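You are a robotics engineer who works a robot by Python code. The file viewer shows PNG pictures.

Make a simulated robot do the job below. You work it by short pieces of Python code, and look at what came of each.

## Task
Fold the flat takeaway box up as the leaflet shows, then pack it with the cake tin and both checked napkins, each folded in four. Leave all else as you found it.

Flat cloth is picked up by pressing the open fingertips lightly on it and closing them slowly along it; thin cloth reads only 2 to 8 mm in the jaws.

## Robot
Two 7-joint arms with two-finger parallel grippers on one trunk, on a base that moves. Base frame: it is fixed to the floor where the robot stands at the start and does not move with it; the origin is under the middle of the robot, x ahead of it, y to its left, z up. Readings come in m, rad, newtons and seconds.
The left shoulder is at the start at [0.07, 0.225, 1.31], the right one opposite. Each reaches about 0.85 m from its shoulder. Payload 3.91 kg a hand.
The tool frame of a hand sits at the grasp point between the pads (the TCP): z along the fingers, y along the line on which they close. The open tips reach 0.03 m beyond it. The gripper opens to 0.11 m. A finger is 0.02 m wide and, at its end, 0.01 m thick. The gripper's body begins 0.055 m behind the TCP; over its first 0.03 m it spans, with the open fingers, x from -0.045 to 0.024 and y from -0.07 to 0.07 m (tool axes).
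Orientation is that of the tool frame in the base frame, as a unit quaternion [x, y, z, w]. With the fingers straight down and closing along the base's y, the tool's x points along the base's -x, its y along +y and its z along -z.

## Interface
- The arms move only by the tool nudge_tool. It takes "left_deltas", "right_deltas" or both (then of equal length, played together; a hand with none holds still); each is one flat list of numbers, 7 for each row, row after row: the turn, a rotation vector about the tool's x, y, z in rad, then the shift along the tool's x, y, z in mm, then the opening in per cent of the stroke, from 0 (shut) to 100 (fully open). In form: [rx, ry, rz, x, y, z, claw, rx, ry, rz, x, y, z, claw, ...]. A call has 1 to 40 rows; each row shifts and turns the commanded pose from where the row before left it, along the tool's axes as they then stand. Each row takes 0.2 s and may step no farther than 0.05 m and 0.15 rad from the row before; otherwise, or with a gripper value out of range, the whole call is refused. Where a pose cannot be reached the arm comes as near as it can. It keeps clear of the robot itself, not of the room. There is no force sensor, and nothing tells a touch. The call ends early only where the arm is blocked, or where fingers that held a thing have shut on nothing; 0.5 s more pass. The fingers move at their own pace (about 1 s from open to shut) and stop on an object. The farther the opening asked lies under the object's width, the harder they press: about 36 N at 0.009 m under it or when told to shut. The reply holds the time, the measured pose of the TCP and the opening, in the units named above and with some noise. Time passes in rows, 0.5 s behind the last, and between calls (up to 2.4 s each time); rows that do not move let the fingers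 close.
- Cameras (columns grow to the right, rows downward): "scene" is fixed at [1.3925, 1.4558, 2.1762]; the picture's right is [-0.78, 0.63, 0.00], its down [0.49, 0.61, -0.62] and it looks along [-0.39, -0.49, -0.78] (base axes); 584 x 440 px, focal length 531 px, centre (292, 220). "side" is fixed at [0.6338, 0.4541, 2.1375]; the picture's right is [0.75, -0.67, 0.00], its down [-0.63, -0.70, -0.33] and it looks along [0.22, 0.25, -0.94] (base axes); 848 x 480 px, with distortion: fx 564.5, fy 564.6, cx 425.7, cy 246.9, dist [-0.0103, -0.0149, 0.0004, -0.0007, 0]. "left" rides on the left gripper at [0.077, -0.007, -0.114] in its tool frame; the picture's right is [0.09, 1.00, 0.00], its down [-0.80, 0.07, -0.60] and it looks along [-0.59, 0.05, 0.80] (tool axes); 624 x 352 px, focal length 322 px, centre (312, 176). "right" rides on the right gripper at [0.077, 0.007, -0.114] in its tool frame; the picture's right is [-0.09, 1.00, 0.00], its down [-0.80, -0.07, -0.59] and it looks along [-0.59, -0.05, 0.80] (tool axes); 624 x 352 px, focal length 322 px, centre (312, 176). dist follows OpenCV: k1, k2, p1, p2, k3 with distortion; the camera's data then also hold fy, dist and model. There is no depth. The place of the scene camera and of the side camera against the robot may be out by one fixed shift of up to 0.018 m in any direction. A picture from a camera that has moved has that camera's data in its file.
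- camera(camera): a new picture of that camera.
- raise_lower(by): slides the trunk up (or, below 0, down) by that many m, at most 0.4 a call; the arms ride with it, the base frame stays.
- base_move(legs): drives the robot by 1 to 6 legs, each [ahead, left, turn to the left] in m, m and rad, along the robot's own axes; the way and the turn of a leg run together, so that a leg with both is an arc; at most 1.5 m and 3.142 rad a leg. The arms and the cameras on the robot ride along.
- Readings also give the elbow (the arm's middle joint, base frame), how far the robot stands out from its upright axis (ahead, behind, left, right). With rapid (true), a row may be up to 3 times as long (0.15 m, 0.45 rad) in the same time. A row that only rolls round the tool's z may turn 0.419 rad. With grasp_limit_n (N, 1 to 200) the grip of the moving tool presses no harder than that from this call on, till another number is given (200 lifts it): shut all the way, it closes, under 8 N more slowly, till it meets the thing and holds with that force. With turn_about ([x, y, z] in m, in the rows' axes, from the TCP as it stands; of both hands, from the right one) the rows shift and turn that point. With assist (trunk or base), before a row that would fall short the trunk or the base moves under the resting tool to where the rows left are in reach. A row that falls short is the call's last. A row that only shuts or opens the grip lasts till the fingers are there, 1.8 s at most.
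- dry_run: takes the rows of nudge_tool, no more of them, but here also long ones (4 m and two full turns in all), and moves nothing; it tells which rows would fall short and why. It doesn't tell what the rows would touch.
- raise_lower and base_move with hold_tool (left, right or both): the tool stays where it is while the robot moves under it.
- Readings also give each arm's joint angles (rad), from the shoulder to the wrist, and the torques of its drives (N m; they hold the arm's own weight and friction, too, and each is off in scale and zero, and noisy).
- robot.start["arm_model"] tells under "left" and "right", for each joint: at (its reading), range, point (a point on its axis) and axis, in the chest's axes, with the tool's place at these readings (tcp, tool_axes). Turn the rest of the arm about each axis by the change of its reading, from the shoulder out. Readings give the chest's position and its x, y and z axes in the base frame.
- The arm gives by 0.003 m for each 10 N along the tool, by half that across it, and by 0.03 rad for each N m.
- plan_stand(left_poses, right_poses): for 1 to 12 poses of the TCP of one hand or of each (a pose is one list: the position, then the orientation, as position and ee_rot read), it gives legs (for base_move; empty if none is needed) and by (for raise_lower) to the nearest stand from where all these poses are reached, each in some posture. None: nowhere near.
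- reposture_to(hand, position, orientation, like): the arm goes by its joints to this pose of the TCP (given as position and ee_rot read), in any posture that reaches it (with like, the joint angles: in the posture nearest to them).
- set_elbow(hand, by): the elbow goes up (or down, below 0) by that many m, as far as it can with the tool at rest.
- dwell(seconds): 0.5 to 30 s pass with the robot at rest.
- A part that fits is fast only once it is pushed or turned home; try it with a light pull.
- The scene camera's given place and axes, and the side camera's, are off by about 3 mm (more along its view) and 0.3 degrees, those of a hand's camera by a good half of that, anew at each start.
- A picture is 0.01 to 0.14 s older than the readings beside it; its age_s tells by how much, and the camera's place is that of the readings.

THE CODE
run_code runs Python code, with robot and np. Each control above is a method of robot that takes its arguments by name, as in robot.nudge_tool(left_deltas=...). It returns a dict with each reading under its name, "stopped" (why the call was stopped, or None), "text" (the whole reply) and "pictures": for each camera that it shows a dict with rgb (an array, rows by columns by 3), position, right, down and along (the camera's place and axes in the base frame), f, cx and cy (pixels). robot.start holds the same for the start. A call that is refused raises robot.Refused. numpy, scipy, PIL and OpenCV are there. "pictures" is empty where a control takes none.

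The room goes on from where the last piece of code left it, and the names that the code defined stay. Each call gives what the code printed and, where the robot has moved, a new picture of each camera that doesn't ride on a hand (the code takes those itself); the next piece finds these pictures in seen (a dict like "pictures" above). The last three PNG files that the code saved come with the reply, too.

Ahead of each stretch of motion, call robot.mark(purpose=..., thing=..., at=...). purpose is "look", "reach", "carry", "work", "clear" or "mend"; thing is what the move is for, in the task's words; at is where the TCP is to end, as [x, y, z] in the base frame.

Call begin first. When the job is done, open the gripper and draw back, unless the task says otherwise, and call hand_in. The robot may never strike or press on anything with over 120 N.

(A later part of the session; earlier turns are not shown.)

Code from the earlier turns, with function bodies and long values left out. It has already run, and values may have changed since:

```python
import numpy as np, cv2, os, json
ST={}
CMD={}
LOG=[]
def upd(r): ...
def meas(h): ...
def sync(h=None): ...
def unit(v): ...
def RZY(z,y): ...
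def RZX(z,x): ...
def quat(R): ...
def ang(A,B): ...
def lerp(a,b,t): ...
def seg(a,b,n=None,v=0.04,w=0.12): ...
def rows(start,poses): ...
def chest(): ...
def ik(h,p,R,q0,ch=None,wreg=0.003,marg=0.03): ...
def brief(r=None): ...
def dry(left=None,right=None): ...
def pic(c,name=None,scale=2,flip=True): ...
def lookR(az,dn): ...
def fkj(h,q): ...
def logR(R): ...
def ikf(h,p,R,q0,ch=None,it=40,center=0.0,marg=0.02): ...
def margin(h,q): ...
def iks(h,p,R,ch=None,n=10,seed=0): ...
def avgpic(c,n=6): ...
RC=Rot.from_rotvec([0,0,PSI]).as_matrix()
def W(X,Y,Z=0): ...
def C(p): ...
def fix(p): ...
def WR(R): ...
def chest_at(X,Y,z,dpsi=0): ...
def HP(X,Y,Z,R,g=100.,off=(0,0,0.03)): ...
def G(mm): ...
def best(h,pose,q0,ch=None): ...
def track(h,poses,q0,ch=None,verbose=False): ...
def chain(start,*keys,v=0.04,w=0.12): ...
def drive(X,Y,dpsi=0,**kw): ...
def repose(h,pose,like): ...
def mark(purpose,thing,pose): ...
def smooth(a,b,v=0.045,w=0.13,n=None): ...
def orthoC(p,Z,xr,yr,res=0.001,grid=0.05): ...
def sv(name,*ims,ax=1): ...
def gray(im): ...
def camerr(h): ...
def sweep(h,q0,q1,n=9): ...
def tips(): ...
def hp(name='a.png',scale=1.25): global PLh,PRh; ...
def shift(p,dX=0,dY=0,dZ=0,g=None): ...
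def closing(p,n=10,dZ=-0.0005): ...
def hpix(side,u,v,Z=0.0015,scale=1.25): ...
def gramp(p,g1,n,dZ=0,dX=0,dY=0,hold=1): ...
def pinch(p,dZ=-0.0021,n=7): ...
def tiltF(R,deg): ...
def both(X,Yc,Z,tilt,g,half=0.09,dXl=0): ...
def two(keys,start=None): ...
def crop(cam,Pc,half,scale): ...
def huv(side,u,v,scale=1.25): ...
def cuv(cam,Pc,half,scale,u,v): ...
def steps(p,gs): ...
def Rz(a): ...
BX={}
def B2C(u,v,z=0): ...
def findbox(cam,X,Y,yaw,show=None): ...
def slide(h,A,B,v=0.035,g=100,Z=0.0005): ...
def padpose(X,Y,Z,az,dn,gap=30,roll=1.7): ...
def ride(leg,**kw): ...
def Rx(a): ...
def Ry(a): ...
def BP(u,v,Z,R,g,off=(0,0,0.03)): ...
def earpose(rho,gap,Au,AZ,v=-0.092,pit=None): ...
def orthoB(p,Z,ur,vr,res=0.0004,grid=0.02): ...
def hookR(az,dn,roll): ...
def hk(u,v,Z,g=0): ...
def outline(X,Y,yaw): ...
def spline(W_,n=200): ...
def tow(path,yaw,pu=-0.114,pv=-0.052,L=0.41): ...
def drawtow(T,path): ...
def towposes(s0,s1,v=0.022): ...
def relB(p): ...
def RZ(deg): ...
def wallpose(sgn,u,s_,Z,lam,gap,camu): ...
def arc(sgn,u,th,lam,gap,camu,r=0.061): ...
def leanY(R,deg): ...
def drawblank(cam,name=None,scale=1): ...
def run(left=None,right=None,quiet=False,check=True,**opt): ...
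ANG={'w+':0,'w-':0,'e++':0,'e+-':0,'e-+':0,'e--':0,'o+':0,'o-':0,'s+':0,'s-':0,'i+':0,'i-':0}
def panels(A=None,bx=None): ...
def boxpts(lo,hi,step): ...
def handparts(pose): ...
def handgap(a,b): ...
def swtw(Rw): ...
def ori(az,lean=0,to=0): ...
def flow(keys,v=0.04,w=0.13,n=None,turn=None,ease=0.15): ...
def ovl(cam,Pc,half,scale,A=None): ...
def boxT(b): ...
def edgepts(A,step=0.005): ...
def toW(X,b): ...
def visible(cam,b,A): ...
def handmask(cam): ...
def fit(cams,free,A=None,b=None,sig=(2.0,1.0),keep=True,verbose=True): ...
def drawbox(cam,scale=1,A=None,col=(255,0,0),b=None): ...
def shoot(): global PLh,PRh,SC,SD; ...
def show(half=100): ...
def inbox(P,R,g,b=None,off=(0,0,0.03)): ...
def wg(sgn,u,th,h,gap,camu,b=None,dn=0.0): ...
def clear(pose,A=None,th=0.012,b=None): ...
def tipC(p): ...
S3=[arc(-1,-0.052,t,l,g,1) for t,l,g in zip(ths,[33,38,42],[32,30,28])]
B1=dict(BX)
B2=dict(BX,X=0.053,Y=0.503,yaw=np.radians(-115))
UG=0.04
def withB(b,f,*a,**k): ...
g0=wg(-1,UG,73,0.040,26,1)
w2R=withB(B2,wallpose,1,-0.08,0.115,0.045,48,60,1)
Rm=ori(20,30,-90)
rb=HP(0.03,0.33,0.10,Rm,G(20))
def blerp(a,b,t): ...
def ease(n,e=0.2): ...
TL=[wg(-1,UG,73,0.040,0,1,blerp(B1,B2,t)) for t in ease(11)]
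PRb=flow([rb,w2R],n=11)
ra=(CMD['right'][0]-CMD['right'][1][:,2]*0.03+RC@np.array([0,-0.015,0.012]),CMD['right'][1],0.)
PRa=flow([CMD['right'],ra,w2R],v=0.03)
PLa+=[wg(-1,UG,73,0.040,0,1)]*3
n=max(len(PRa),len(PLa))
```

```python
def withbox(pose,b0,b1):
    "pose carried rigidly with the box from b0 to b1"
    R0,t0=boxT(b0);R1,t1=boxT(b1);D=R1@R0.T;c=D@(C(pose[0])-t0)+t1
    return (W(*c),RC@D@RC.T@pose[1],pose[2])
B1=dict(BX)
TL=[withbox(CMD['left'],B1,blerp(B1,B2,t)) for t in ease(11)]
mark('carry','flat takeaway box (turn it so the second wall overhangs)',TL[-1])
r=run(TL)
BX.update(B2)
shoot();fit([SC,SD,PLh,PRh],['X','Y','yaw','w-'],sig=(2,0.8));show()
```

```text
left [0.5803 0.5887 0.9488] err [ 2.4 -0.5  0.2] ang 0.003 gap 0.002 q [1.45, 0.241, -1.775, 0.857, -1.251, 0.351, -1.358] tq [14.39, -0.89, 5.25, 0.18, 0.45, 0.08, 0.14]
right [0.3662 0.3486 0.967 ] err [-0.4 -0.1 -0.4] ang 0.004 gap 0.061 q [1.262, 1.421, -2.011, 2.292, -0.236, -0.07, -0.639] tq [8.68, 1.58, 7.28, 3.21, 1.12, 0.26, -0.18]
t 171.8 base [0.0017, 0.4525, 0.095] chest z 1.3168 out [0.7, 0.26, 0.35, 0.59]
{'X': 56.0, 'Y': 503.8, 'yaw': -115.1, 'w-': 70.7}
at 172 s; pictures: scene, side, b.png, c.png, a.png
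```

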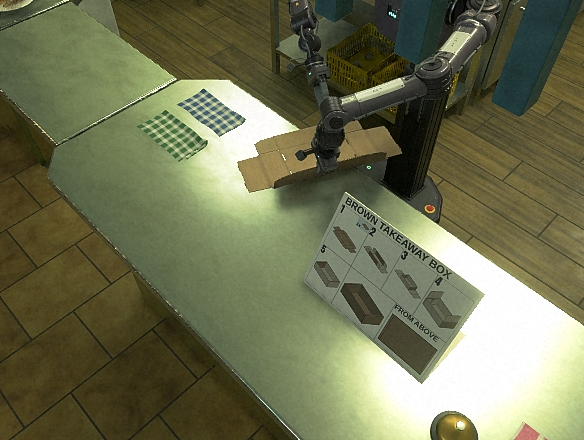

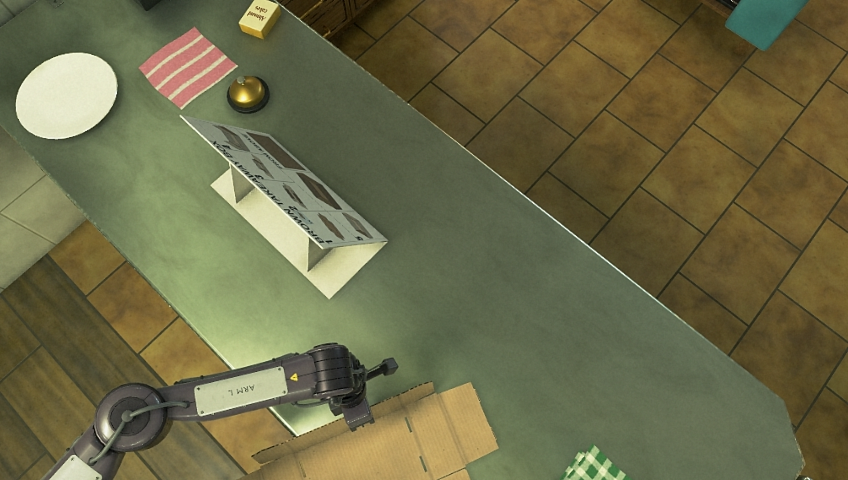

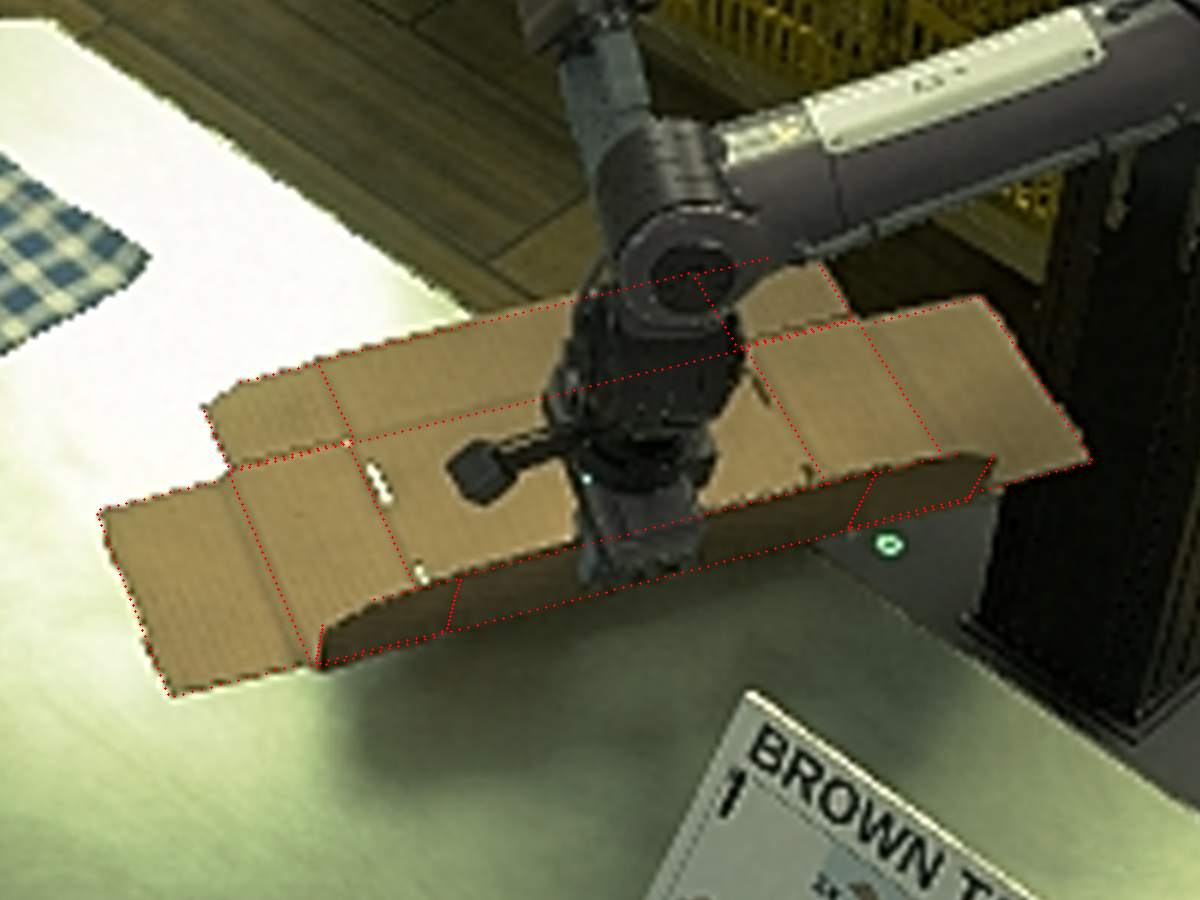

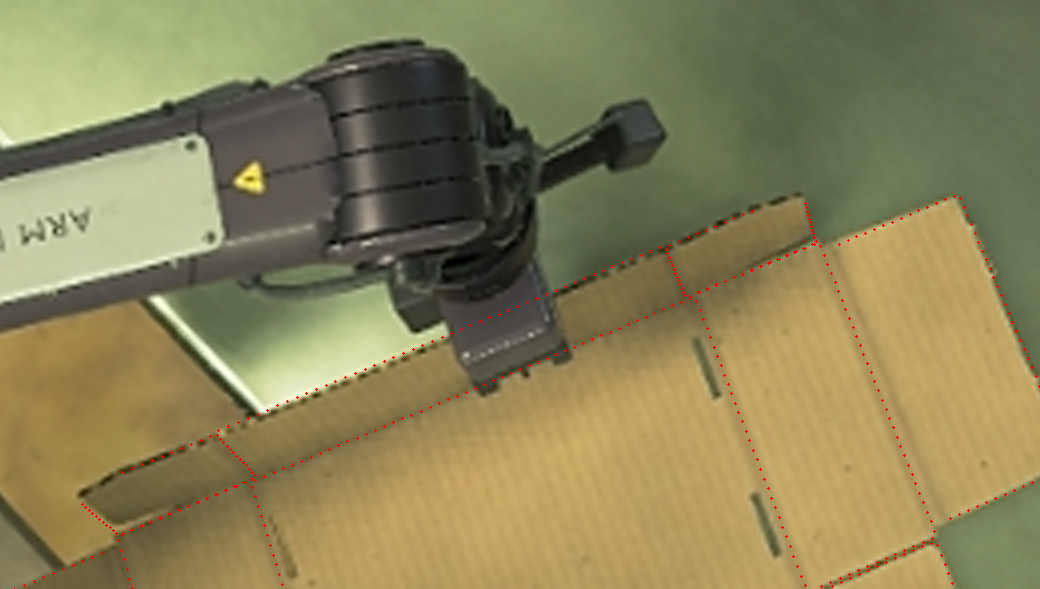

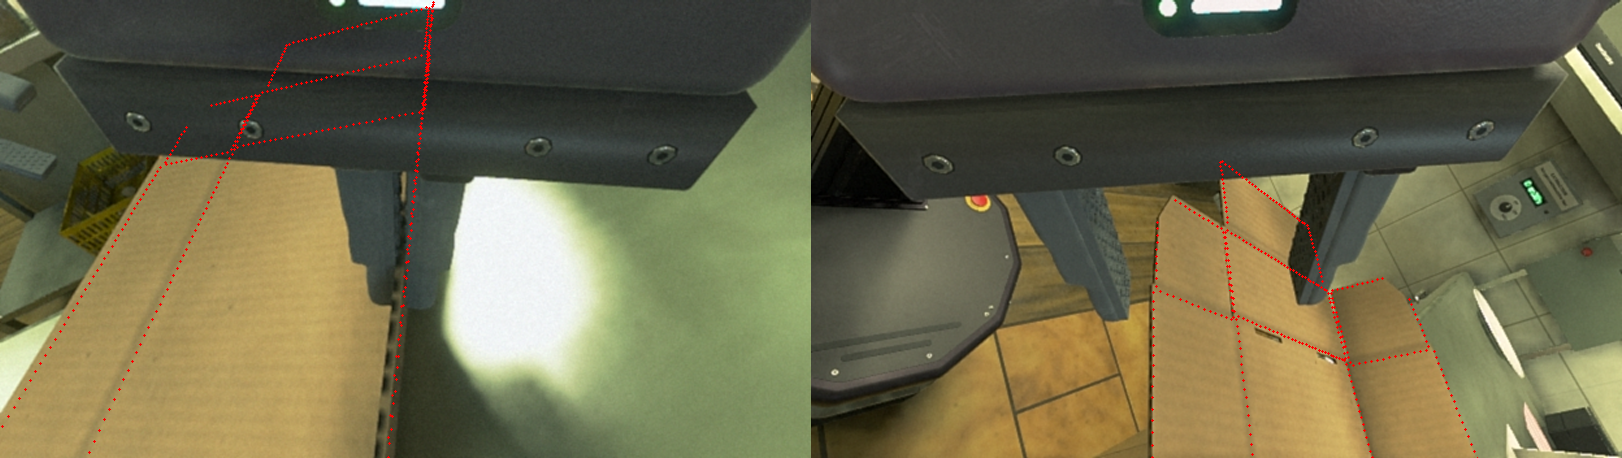

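```python
ANG['w-']=72
def holdL(Z,gap=106,vp=-0.009,u=0.035,lam=-2):
    l=np.radians(lam);R=RZX(np.array([np.sin(l),0,-np.cos(l)]),[0,1,0]);oy=np.sign(R[0,1])
    return inbox([vp,u,Z],R,gap,off=(0,oy*gap/2000,0.03))
c0=CMD['left']
PL=[shift(c0,g=G(30)),shift(c0,g=G(70)),shift(c0,g=G(106))]+flow([shift(c0,g=G(106)),holdL(0.016),holdL(-0.004)],v=0.016)
w3=wallpose(1,-0.077,0.090,-0.010,52,60,1);w4=wallpose(1,-0.075,0.061,-0.013,52,60,1)
PR=flow([CMD['right'],wallpose(1,-0.078,0.105,0.01,50,60,1),w3,w4],n=len(PL))
for a,b in zip(PL,PR): print(tipC(a),round(a[2]*1.1),clear(a),'|',tipC(b),clear(b),handgap(a,b))
ths=[0,12,24,36,48,60,72,84,96,108,120,130,138,144]
S5=[arc(1,np.interp(t,[0,60],[-0.075,-0.06]),t,np.interp(t,[0,90,144],[52,34,34]),np.interp(t,[0,50,144],[60,56,28]),1) for t in ths]
for t,p in zip(ths,S5): print(t,tipC(p),clear(p,{'w+':t}),handgap(p,PL[-1]),'| L',clear(PL[-1],{'w+':t}))
print(dry(PL,PR+S5))
```

```text
[127. 572.  40.] 30  | [-91. 381.  61.]  0.213
[127. 572.  40.] 70  | [-89. 383.  51.]  0.213
[127. 572.  40.] 106  | [-86. 386.  40.]  0.195
[123. 563.  37.] 106  | [-83. 390.  30.]  0.18
[118. 554.  32.] 106  | [-80. 395.  19.]  0.163
[115. 547.  25.] 106  | [-77. 402.  13.]  0.147
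[114. 545.  17.] 106 f+:base 12 f-:w- 11 | [-72. 410.  12.]  0.131
[114. 545.   7.] 106 f+:table 5 f+:base 1 f-:table 9 f-:w- 11 | [-66. 420.  11.] f+:w+ 7 0.118
[114. 545.  -2.] 106 f+:table -4 f+:base -1 f-:table -0 f-:w- 11 | [-63. 426.  11.] f+:w+ 3 0.109
0 [-63. 426.  24.] f+:w+ -1 0.105 | L f+:table -4 f+:base -1 f-:table -0 f-:w- 11
12 [-60. 426.  35.] f+:w+ -1 0.099 | L f+:table -4 f+:base -1 f-:table -0 f-:w- 11
24 [-55. 429.  46.] f+:w+ -1 0.093 | L f+:table -4 f+:base -1 f-:table -0 f-:w- 11
36 [-50. 433.  57.] f+:w+ -1 0.085 | L f+:table -4 f+:base -1 f-:table -0 f-:w- 11
48 [-44. 440.  65.] f+:w+ 1 0.075 | L f+:table -4 f+:base -1 f-:table -0 f-:w- 11
60 [-37. 447.  71.] f+:w+ 1 0.066 | L f+:table -4 f+:base -1 f-:table -0 f-:w- 11
72 [-32. 457.  75.] f+:w+ 1 0.058 | L f+:table -4 f+:base -1 f-:table -0 f-:w- 11
84 [-27. 467.  77.] f+:w+ 1 0.051 | L f+:table -4 f+:base -1 f-:table -0 f-:w- 11
96 [-23. 478.  76.] f+:w+ 2 0.045 | L f+:table -4 f+:base -1 f-:table -0 f-:w- 11
108 [-18. 488.  73.] f+:w+ 2 0.042 | L f+:table -4 f+:base -1 f-:table -0 f-:w- 11
120 [-13. 497.  67.] f+:w+ 2 0.04 | L f+:table -4 f+:base -1 f-:table -0 f-:w- 11
130 [-10. 504.  61.] f+:w+ 2 0.04 | L f+:table -4 f+:base -1 f-:table -0 f-:w- 11
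138 [ -8. 509.  54.] f+:w+ 2 0.035 | L f+:table -4 f+:base -1 f+:w+ 12 f-:table -0 f-:w- 11
144 [ -6. 512.  49.] f+:w+ 3 0.031 | L f+:table -4 f+:base -1 f+:w+ 7 f-:table -0 f-:w- 11
every row is in reach
at 172 s; pictures: scene, side
```

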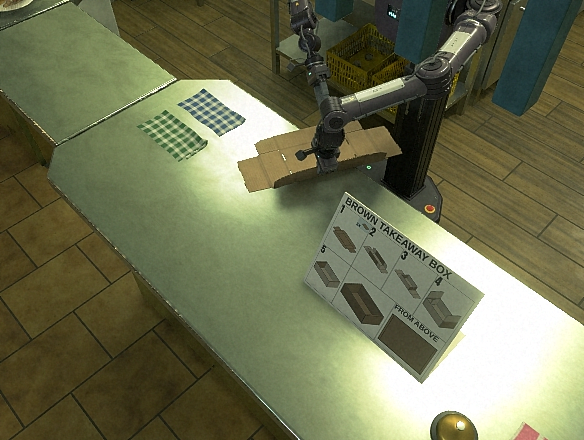

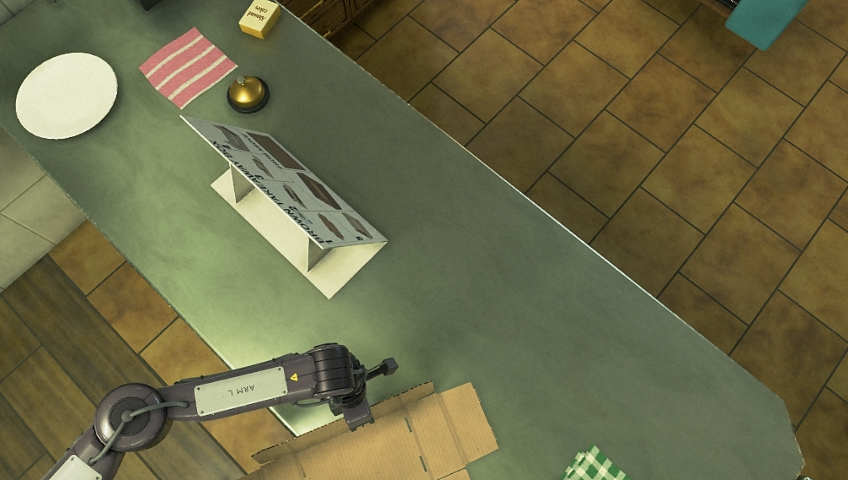

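```python
PL=[shift(c0,g=G(106))]*4+PL[3:]
PR=flow([CMD['right'],wallpose(1,-0.078,0.105,0.01,50,60,1),w3,w4],n=len(PL))
mark('reach','second long wall of the box',PR[-1])
r=run(PL,PR);tips()
shoot();fit([SC,SD,PLh,PRh],['X','Y','yaw','w-'],sig=(2,0.8));show()
```

```text
left [0.5657 0.5521 0.9135] err [ 1.9 -0.3  5.7] ang 0.025 gap 0.1055 q [1.456, 0.075, -1.922, 0.929, -1.216, 0.108, -1.115] tq [10.13, -2.11, 3.42, -0.11, 0.76, -0.57, 0.16]
right [0.391  0.3957 0.9088] err [-0.1 -0.6 -0.3] ang 0.003 gap 0.061 q [1.126, 1.122, -2.042, 2.051, 0.01, -0.072, -0.644] tq [12.1, 1.77, 7.9, 4.11, 1.04, 0.29, -0.11]
t 174.9 base [0.0017, 0.4525, 0.095] chest z 1.3175 out [0.67, 0.26, 0.31, 0.56]
left tipC [115.5 543.9   3.5] cmd [113.9 545.1  -2.2] rot err [-0.022  0.012 -0.002] gap 0.1055
right tipC [-63.2 425.8  10.4] cmd [-63.1 426.4  10.6] rot err [ 0.002 -0.002 -0.002] gap 0.061
{'X': 56.3, 'Y': 504.1, 'yaw': -114.9, 'w-': 73.0}
at 175 s; pictures: scene, side, b.png, c.png, a.png
```

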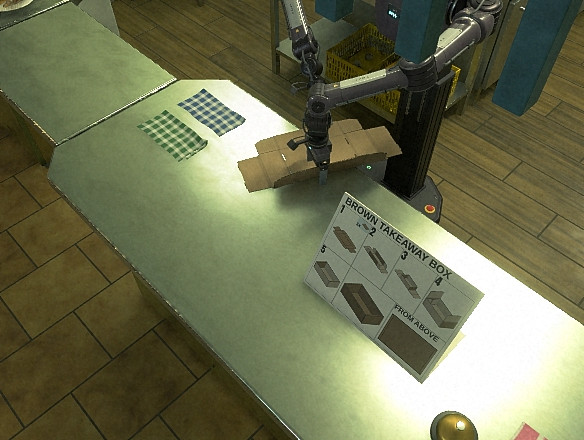

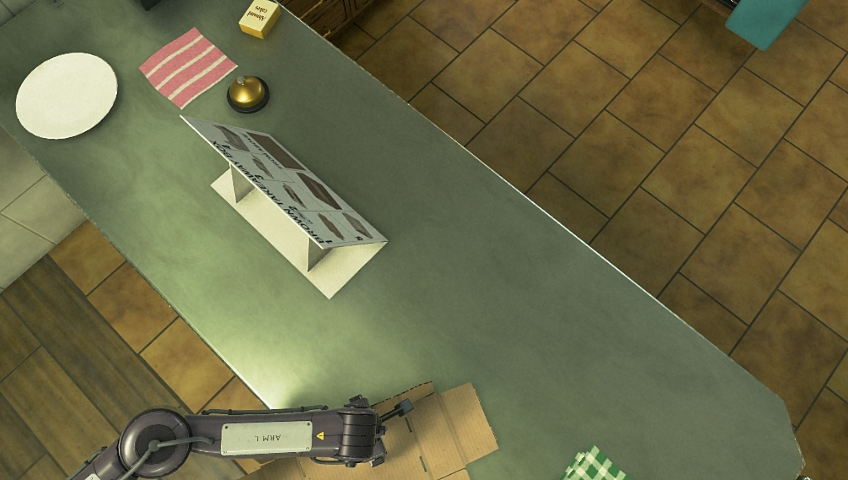

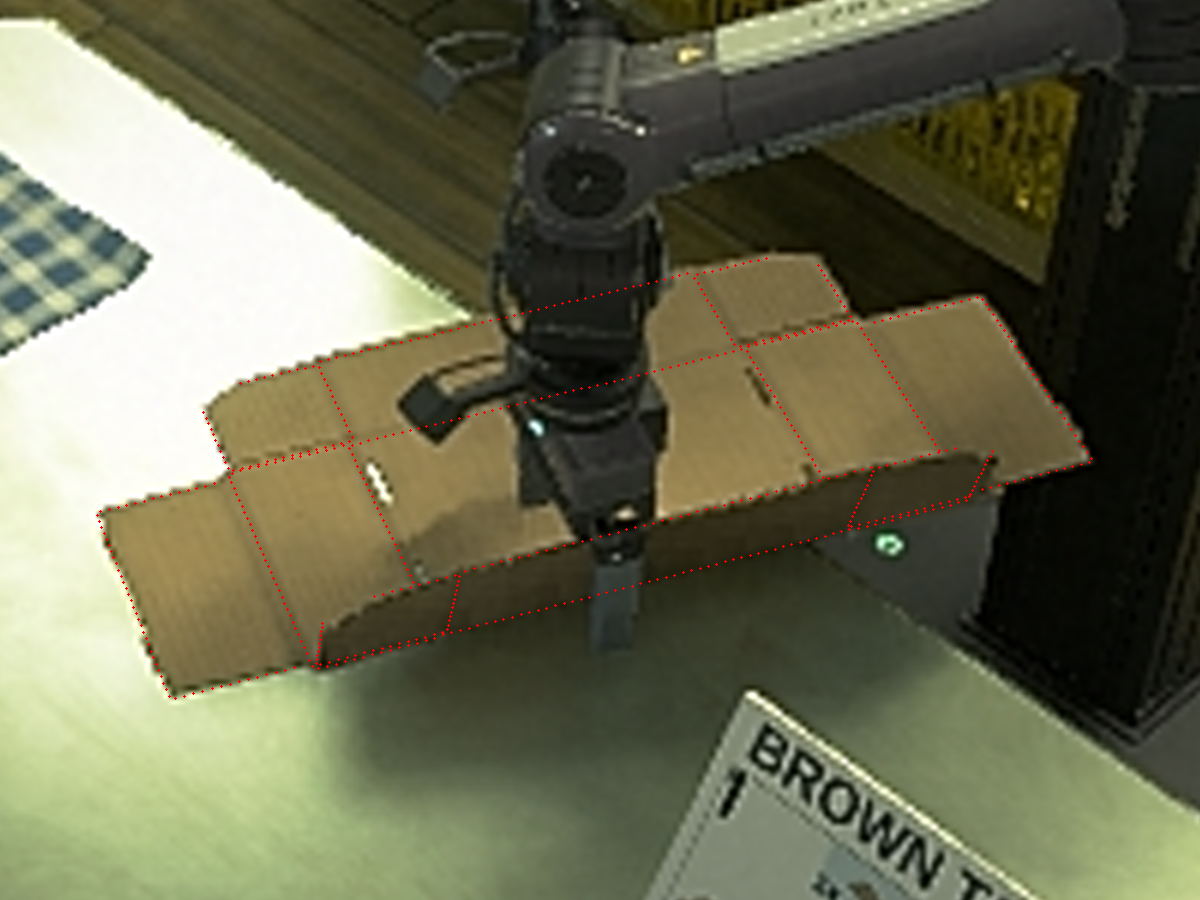

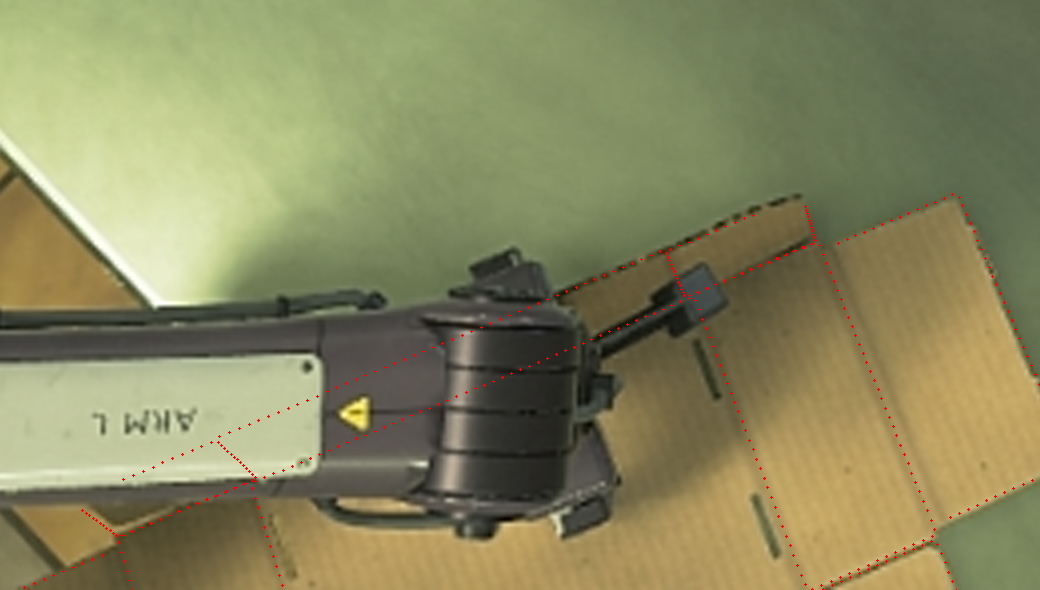

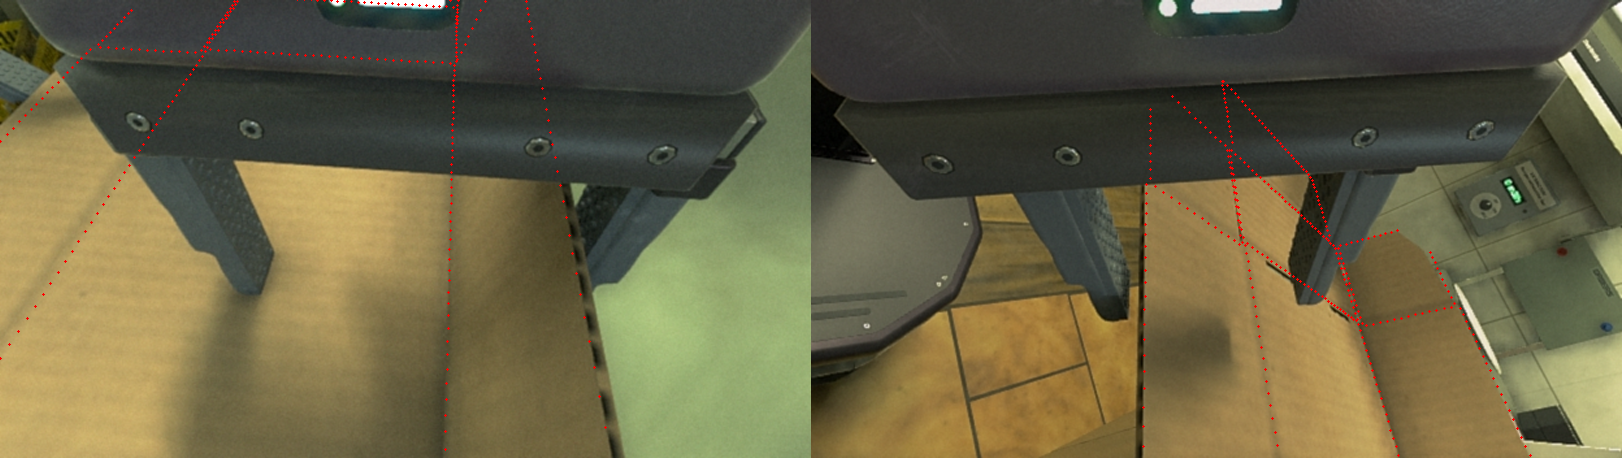

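```python
ths=[2,14,27,40,53,66,79,92,104,116,127,136,143,146]
S5=[arc(1,np.interp(t,[0,60],[-0.075,-0.06]),t,np.interp(t,[0,90,144],[52,34,34]),np.interp(t,[0,50,144],[60,56,28]),1) for t in ths]
mark('work','fold up second long wall of the box',S5[-1])
r=run(None,S5[:12]);tips()
shoot();fit([SC,SD,PLh,PRh],['X','Y','yaw','w+'],A={'w+':130},sig=(3,1.5,0.8));show()
```

```text
left [0.5675 0.5511 0.9135] err [ 3.7 -1.3  5.7] ang 0.024 gap 0.1057 q [1.456, 0.077, -1.92, 0.932, -1.213, 0.101, -1.108] tq [9.45, -1.74, 2.63, 0.32, -0.76, -0.37, 0.04]
right [0.4401 0.4884 0.9631] err [-0.5 -0.6  2.2] ang 0.006 gap 0.0305 q [1.408, 0.7, -1.859, 1.969, -0.637, -0.283, -0.061] tq [15.62, -0.88, 9.39, 0.67, 1.01, -0.42, -0.19]
t 177.7 base [0.0018, 0.4525, 0.095] chest z 1.3175 out [0.67, 0.26, 0.31, 0.48]
left tipC [117.3 542.7   3.5] cmd [113.9 545.1  -2.2] rot err [-0.024  0.006  0.001] gap 0.1057
right tipC [ -8.6 507.2  58.2] cmd [ -8.1 507.8  56. ] rot err [-0.002  0.001 -0.005] gap 0.0305
{'X': 58.1, 'Y': 502.1, 'yaw': -114.3, 'w+': 130.4}
at 178 s; pictures: scene, side, b.png, c.png, a.png
```

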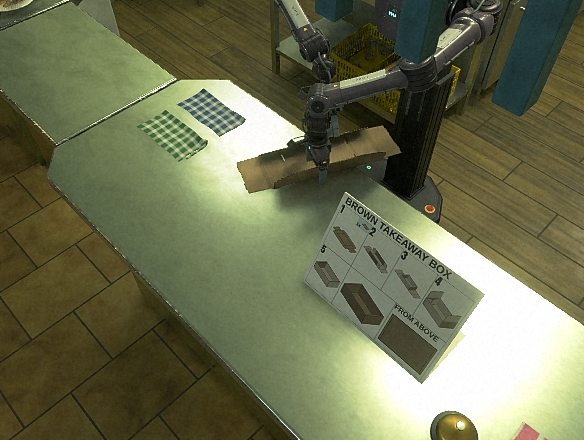

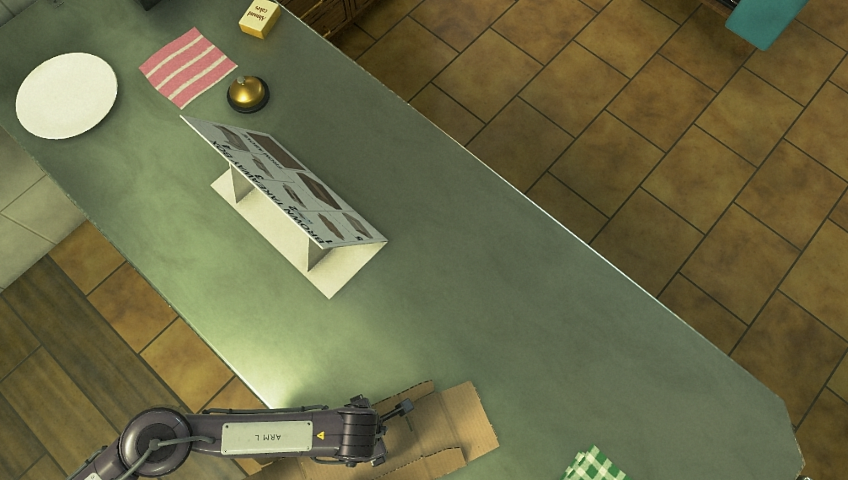

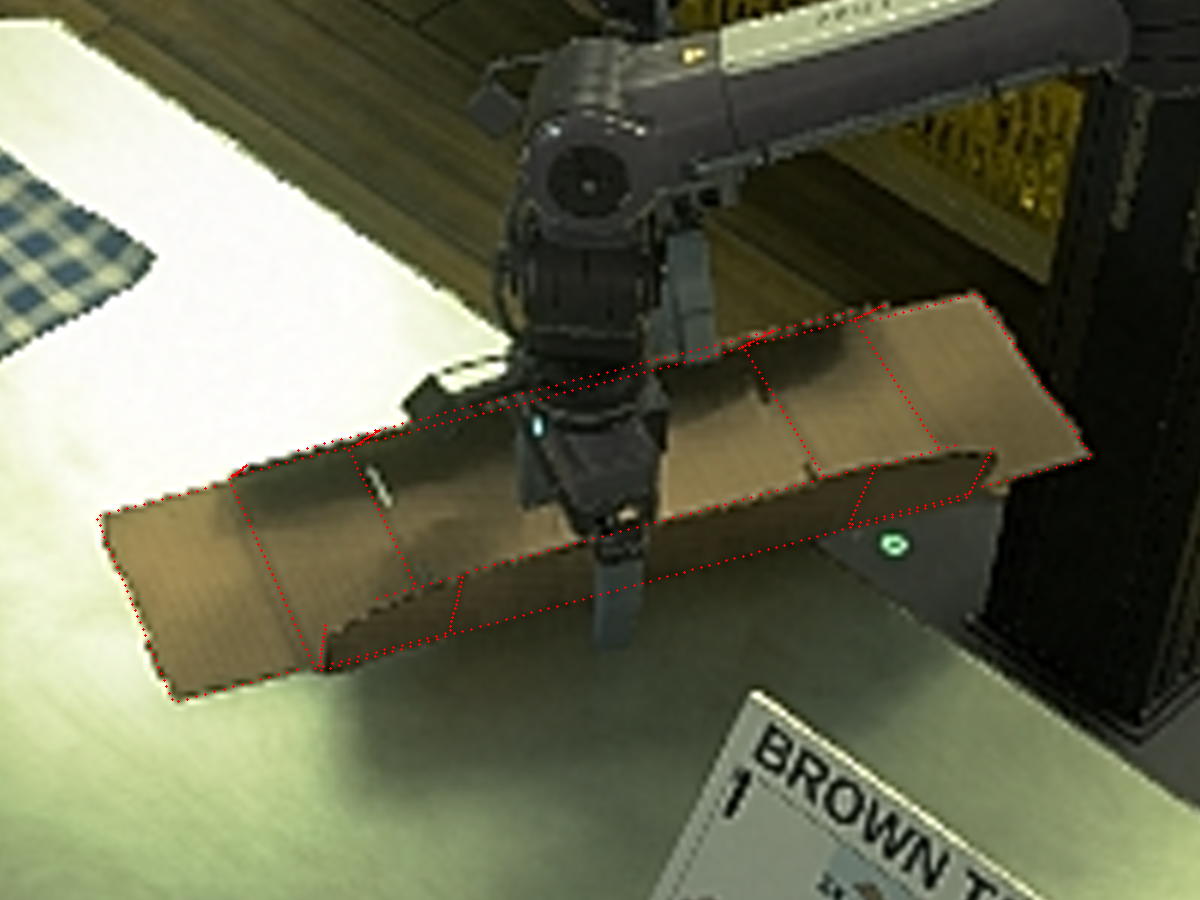

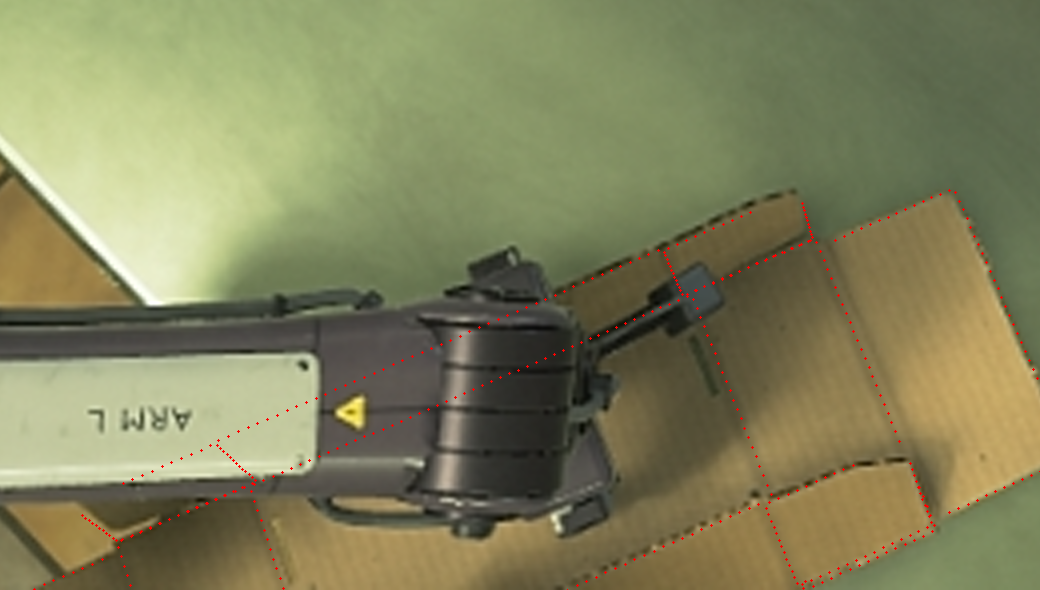

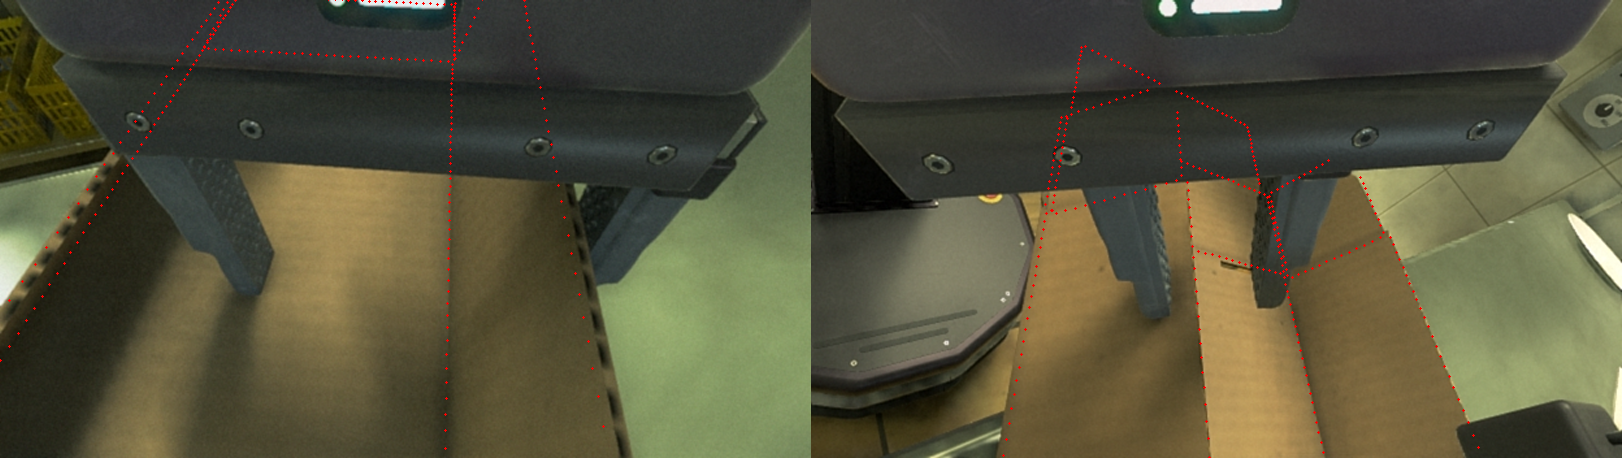

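```python
S6=[arc(1,-0.06,t,34,28,1) for t in (143,149)]
r=run(None,S6);tips()
shoot();fit([SC,SD,PLh,PRh],['X','Y','yaw','w+'],A={'w+':141},sig=(3,1.5,0.8))
r=upd(robot.dwell(seconds=3));tips()
shoot();fit([SC,SD,PLh,PRh],['X','Y','yaw','w+'],sig=(1.5,0.8))
ths=[138,122,106,90,76,66]
S7=[arc(1,-0.06,t,l,g,1) for t,l,g in zip(ths,[33,30,26,21,18,17],[34,42,50,56,60,60])]
for t,p in zip(ths,S7): print(t,tipC(p),clear(p,{'w+':max(t,90)}),handgap(p,CMD['left']))
r=run(None,S7)
shoot()
for a0 in (72,85): fit([SC,SD,PLh,PRh],['w+'],A={'w+':a0},sig=(3,1.5,0.8))
show()
```

```text
left [0.5674 0.551  0.9137] err [ 3.6 -1.4  5.9] ang 0.023 gap 0.1057 q [1.456, 0.073, -1.922, 0.927, -1.211, 0.101, -1.11] tq [9.48, -1.69, 2.91, 0.67, -0.97, 0.04, -0.02]
right [0.4431 0.493  0.9539] err [-2.2 -1.   4.2] ang 0.005 gap 0.0275 q [1.389, 0.672, -1.862, 1.923, -0.621, -0.267, -0.086] tq [14.97, -1.06, 8.22, -1.24, 0.86, -1.1, -0.18]
t 178.6 base [0.0017, 0.4525, 0.093] chest z 1.3175 out [0.67, 0.26, 0.31, 0.47]
left tipC [117.3 542.7   3.7] cmd [113.9 545.1  -2.2] rot err [-0.022  0.004  0.004] gap 0.1057
right tipC [ -5.4 511.6  49. ] cmd [ -3.1 512.5  44.8] rot err [ 0.     0.003 -0.004] gap 0.0275
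{'X': 57.7, 'Y': 502.2, 'yaw': -114.2, 'w+': 140.7}
left tipC [117.4 542.8   3.7] cmd [113.9 545.1  -2.2] rot err [-0.022  0.004  0.004] gap 0.1057
right tipC [ -5.  512.4  48.3] cmd [ -3.1 512.5  44.8] rot err [ 0.001  0.005 -0.004] gap 0.0275
{'X': 57.9, 'Y': 502.2, 'yaw': -114.3, 'w+': 141.1}
138 [ -5. 508.  55.] f+:w+ 2 0.033
122 [ -9. 500.  67.] f+:w+ 2 0.037
106 [-14. 489.  73.] f+:w+ 2 0.037
90 [-19. 477.  74.] f+:w+ 1 0.038
76 [-24. 466.  71.]  0.041
66 [-28. 457.  66.]  0.045
left [0.5676 0.5512 0.9136] err [ 3.8 -1.2  5.8] ang 0.023 gap 0.1057 q [1.459, 0.08, -1.916, 0.939, -1.216, 0.099, -1.105] tq [9.5, -2.03, 2.79, 0.18, -0.71, -0.23, 0.01]
right [0.4276 0.4429 0.9755] err [-0.3 -0.9  0.5] ang 0.005 gap 0.06 q [1.566, 0.634, -1.868, 1.983, -0.995, -0.176, 0.141] tq [16.3, -1.67, 9.61, 0.58, 0.45, -0.35, -0.13]
t 183.6 base [0.0018, 0.4525, 0.095] chest z 1.3159 out [0.67, 0.26, 0.31, 0.46]
{'w+': 75.4}
{'w+': 75.4}
at 184 s; pictures: scene, side, b.png, c.png, a.png
```

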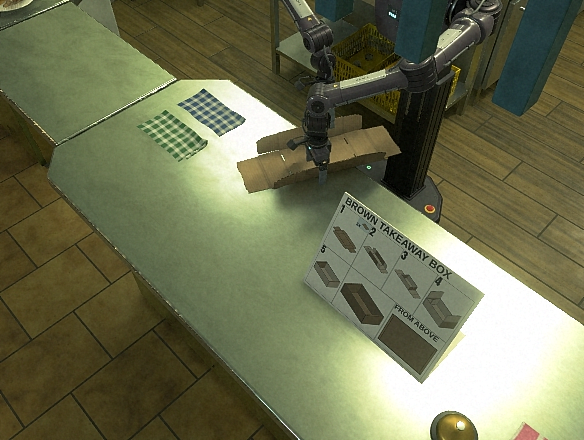

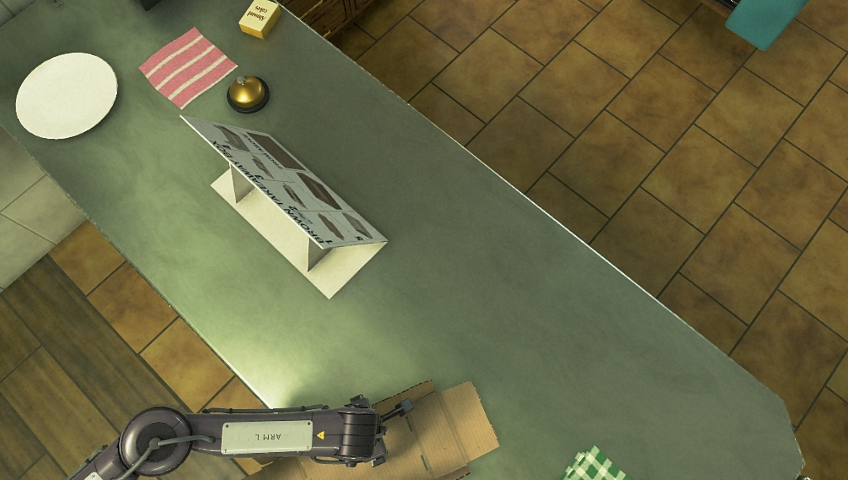

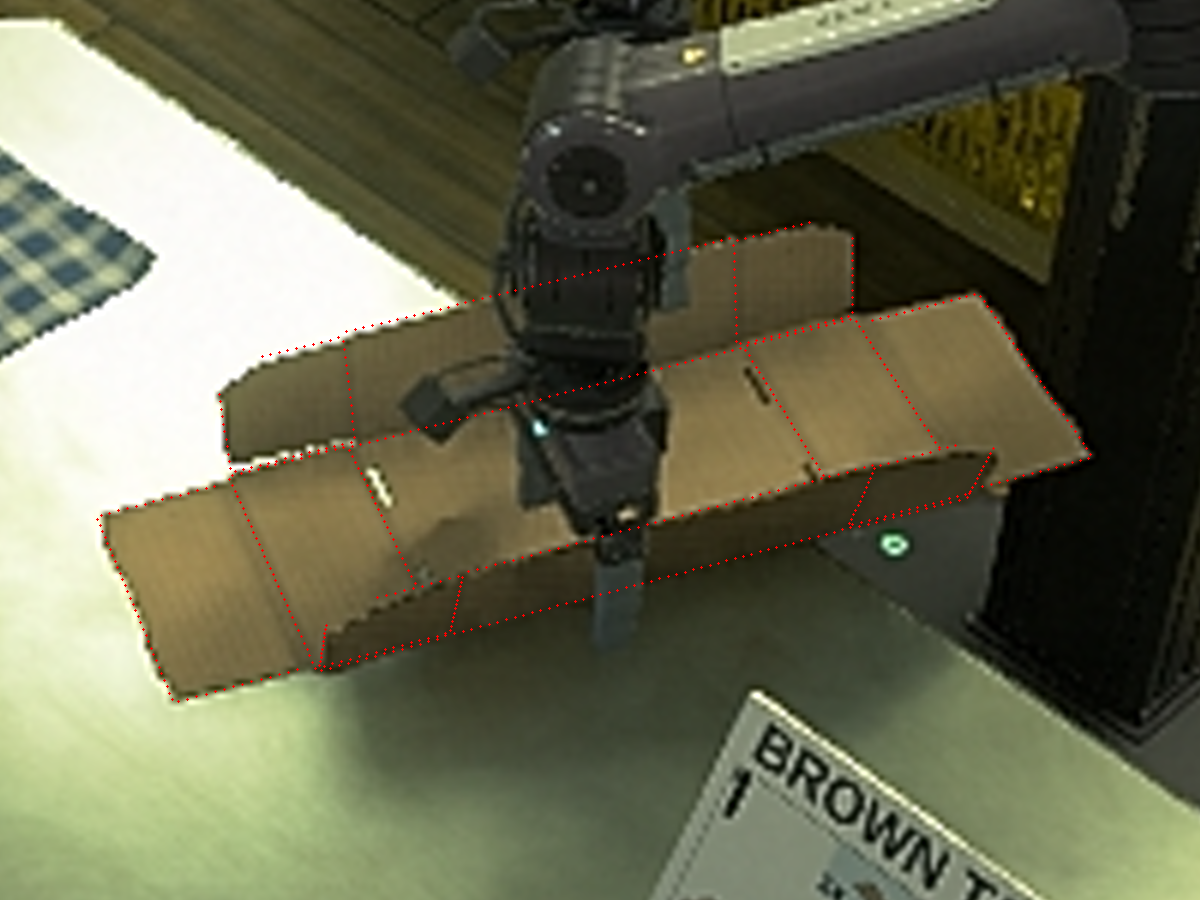

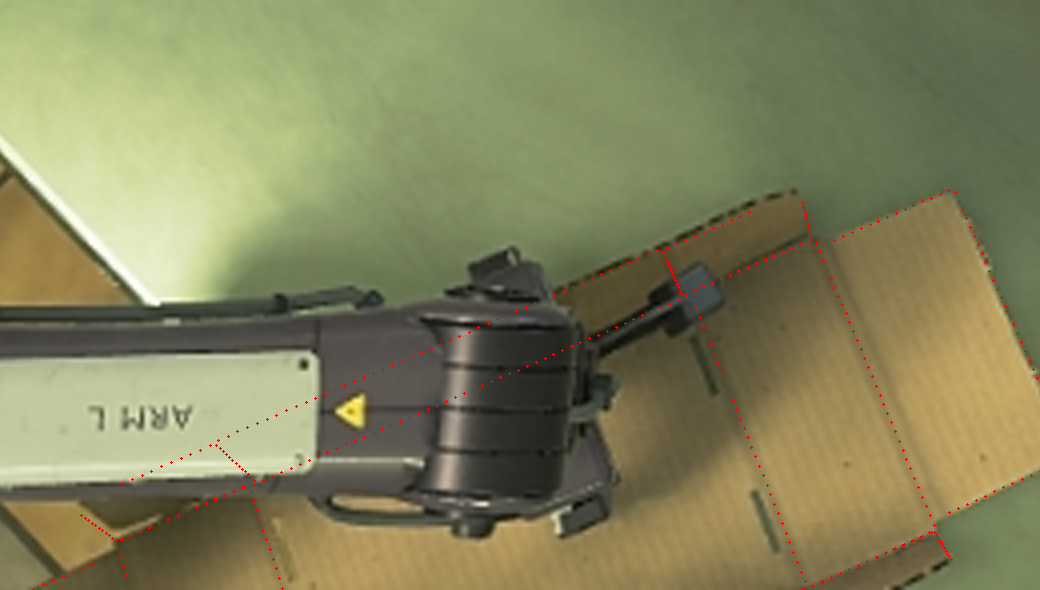

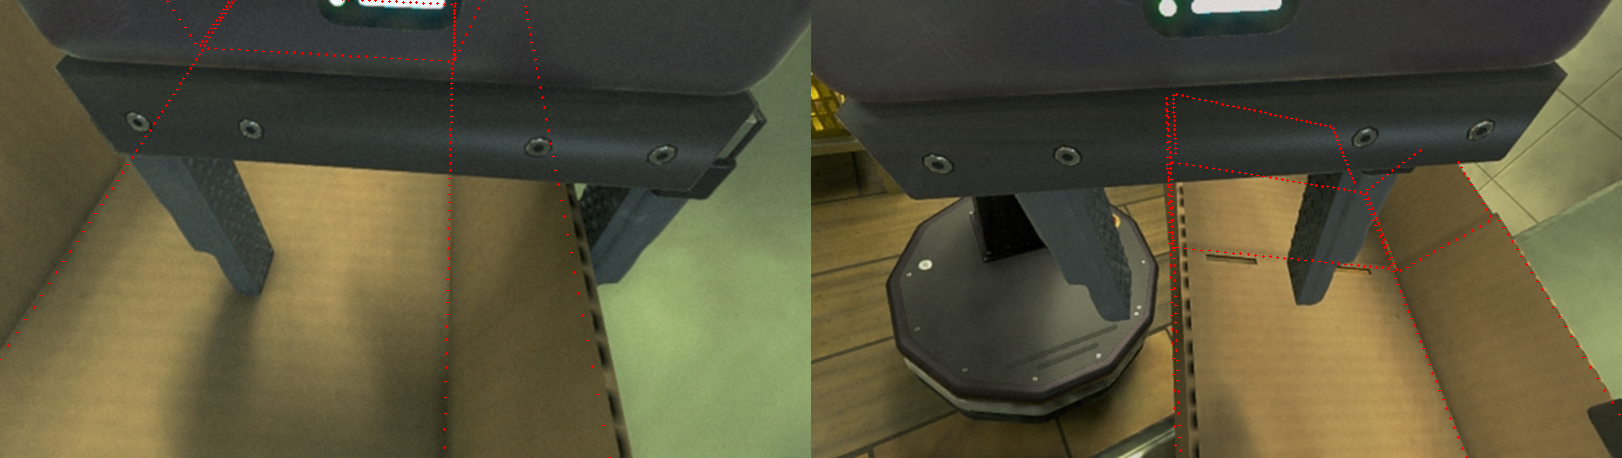

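```python
ANG['w+']=76.5
B3=dict(BX,X=0.080,Y=0.490,yaw=np.radians(-150))
def endR(su,lam,camv):
    "box-frame rotation: hand leans out over end su by lam, closes along u, camera toward camv*v"
    l=np.radians(lam);return RZX(np.array([0,-su*np.sin(l),-np.cos(l)]),[camv,0,0])
def toB(X,b=None):
    Rb,t=boxT(dict(BX,**(b or {})));return (X-t)@Rb
def earpose(sv_,su,e,Z,lam,camv,b=None,A=None,rho=0.052,out=0.0,Zc=None):
    k='e'+'+-'[sv_<0]+'+-'[su<0];o,a1,l1,d,lo,hi=panels(dict(A or {},**{k:e}))[k]
    t=np.radians(dict(ANG,**(A or {}))['w'+k[1]]);n=np.array([-sv_*np.sin(t),0,np.cos(t)]);er=np.radians(e)
    no=-(n*np.cos(er)-su*np.array([0,1.,0])*np.sin(er))      # the ear's outer normal
    Zc=min(Z,0.04) if Zc is None else Zc
    P=o+a1*rho;P=P+d*(Zc-P[2])/d[2];R=endR(su,lam,camv);h=no*[1,1,0];h/=np.linalg.norm(h)
    hp_=handparts(inbox(P,R,0,b));D=toB(np.r_[hp_['f+'],hp_['f-']],b)-o
    m=(D@a1>0)&(D@a1<l1)&(D@d>lo)&(D@d<hi);P=P+h*((0.0015-(D[m]@no).min())/(h@no)+out);P[2]=Z
    return inbox(P,R,0,b)
A3={'w+':88}
e0=earpose(-1,-1,0,0.030,15,-1,B3,A3,out=0.012);eU=shift(e0,dZ=0.075)
c0=CMD['left']
PL=flow([c0,shift(c0,dZ=0.06,dY=0.004),shift(c0,dZ=0.105,dY=0.025,g=G(95)),eU],v=0.035)
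UG=0.07
PR=[CMD['right']]*4+flow([CMD['right'],wg(1,0.0,76.5,0.050,48,1),wg(1,UG,76.5,0.038,20,1)],v=0.02)+[wg(1,UG,76.5,0.038,0,1)]*3
n=max(len(PR),len(PL))
for i in range(n):
    a=PL[min(i,len(PL)-1)];b=PR[min(i,len(PR)-1)];print(tipC(a),round(a[2]*1.1),clear(a),'|',tipC(b),clear(b),handgap(a,b))
TR=[wg(1,UG,76.5+(88-76.5)*t,0.038,0,1,blerp(BX,B3,t)) for t in ease(9)]
pad=lambda P,n:P+[P[-1]]*(n-len(P))
print(dry(pad(PL,n),pad(PR,n)+TR))
print(track('left',PL+[e0],ST['left_joint angles']));print(track('right',PR+TR,ST['right_joint angles']))
print(tipC(e0),tipC(TR[-1]))
```

```text
[114. 545.   6.] 106 f+:table 4 f+:base 1 f-:table 8 | [-28. 457.  66.]  0.041
[114. 546.  23.] 106  | [-28. 457.  66.]  0.034
[114. 548.  46.] 106  | [-28. 457.  66.]  0.034
[114. 552.  71.] 105  | [-28. 457.  66.]  0.037
[114. 563.  96.] 99  | [-22. 451.  64.]  0.045
[114. 574. 103.] 93  | [-10. 441.  59.]  0.059
[113. 585. 103.] 86  | [  4. 431.  55.]  0.071
[113. 595. 104.] 79  | [ 17. 423.  51.]  0.082
[112. 606. 104.] 72  | [ 31. 415.  48.]  0.092
[112. 617. 104.] 65  | [ 46. 408.  45.]  0.102
[111. 628. 105.] 57  | [ 62. 402.  42.]  0.115
[110. 640. 105.] 49  | [ 77. 397.  40.] f+:w+ 12 f-:w+ 10 0.128
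[109. 651. 105.] 40  | [ 86. 394.  39.] f+:w+ 8 f-:w+ 9 0.141
[107. 663. 105.] 31  | [ 86. 394.  39.] f+:w+ -1 f-:w+ -1 0.151
[106. 675. 105.] 21  | [ 86. 394.  39.] f+:w+ -1 f-:w+ -1 0.162
[104. 687. 105.] 11  | [ 86. 394.  39.] f+:w+ -1 f-:w+ -1 0.176
[103. 696. 105.] 4  | [ 86. 394.  39.] f+:w+ -1 f-:w+ -1 0.187
[102. 700. 105.] 0  | [ 86. 394.  39.] f+:w+ -1 f-:w+ -1 0.193
every row is in reach
('margin 0.16 at 4 [1.68, 0.18, -1.94, 1.15, -1.31, 0.21, -1.03] err 0.0000 elbow>0.40', array([ 1.45181813,  0.78922283, -1.79918057,  1.45256934, -1.00597491,
        0.05301592, -0.37977538]))
('margin 0.22 at 23 [1.52, 0.47, -1.84, 1.53, -1.24, -0.06, 0.5] err 0.0000 elbow>0.40', array([ 1.53766829,  0.45424257, -1.86266685,  1.52445314, -1.23616981,
       -0.03488691,  0.54692196]))
[102. 700.  30.] [ 46. 390.  40.]
at 184 s; pictures: scene, side
```

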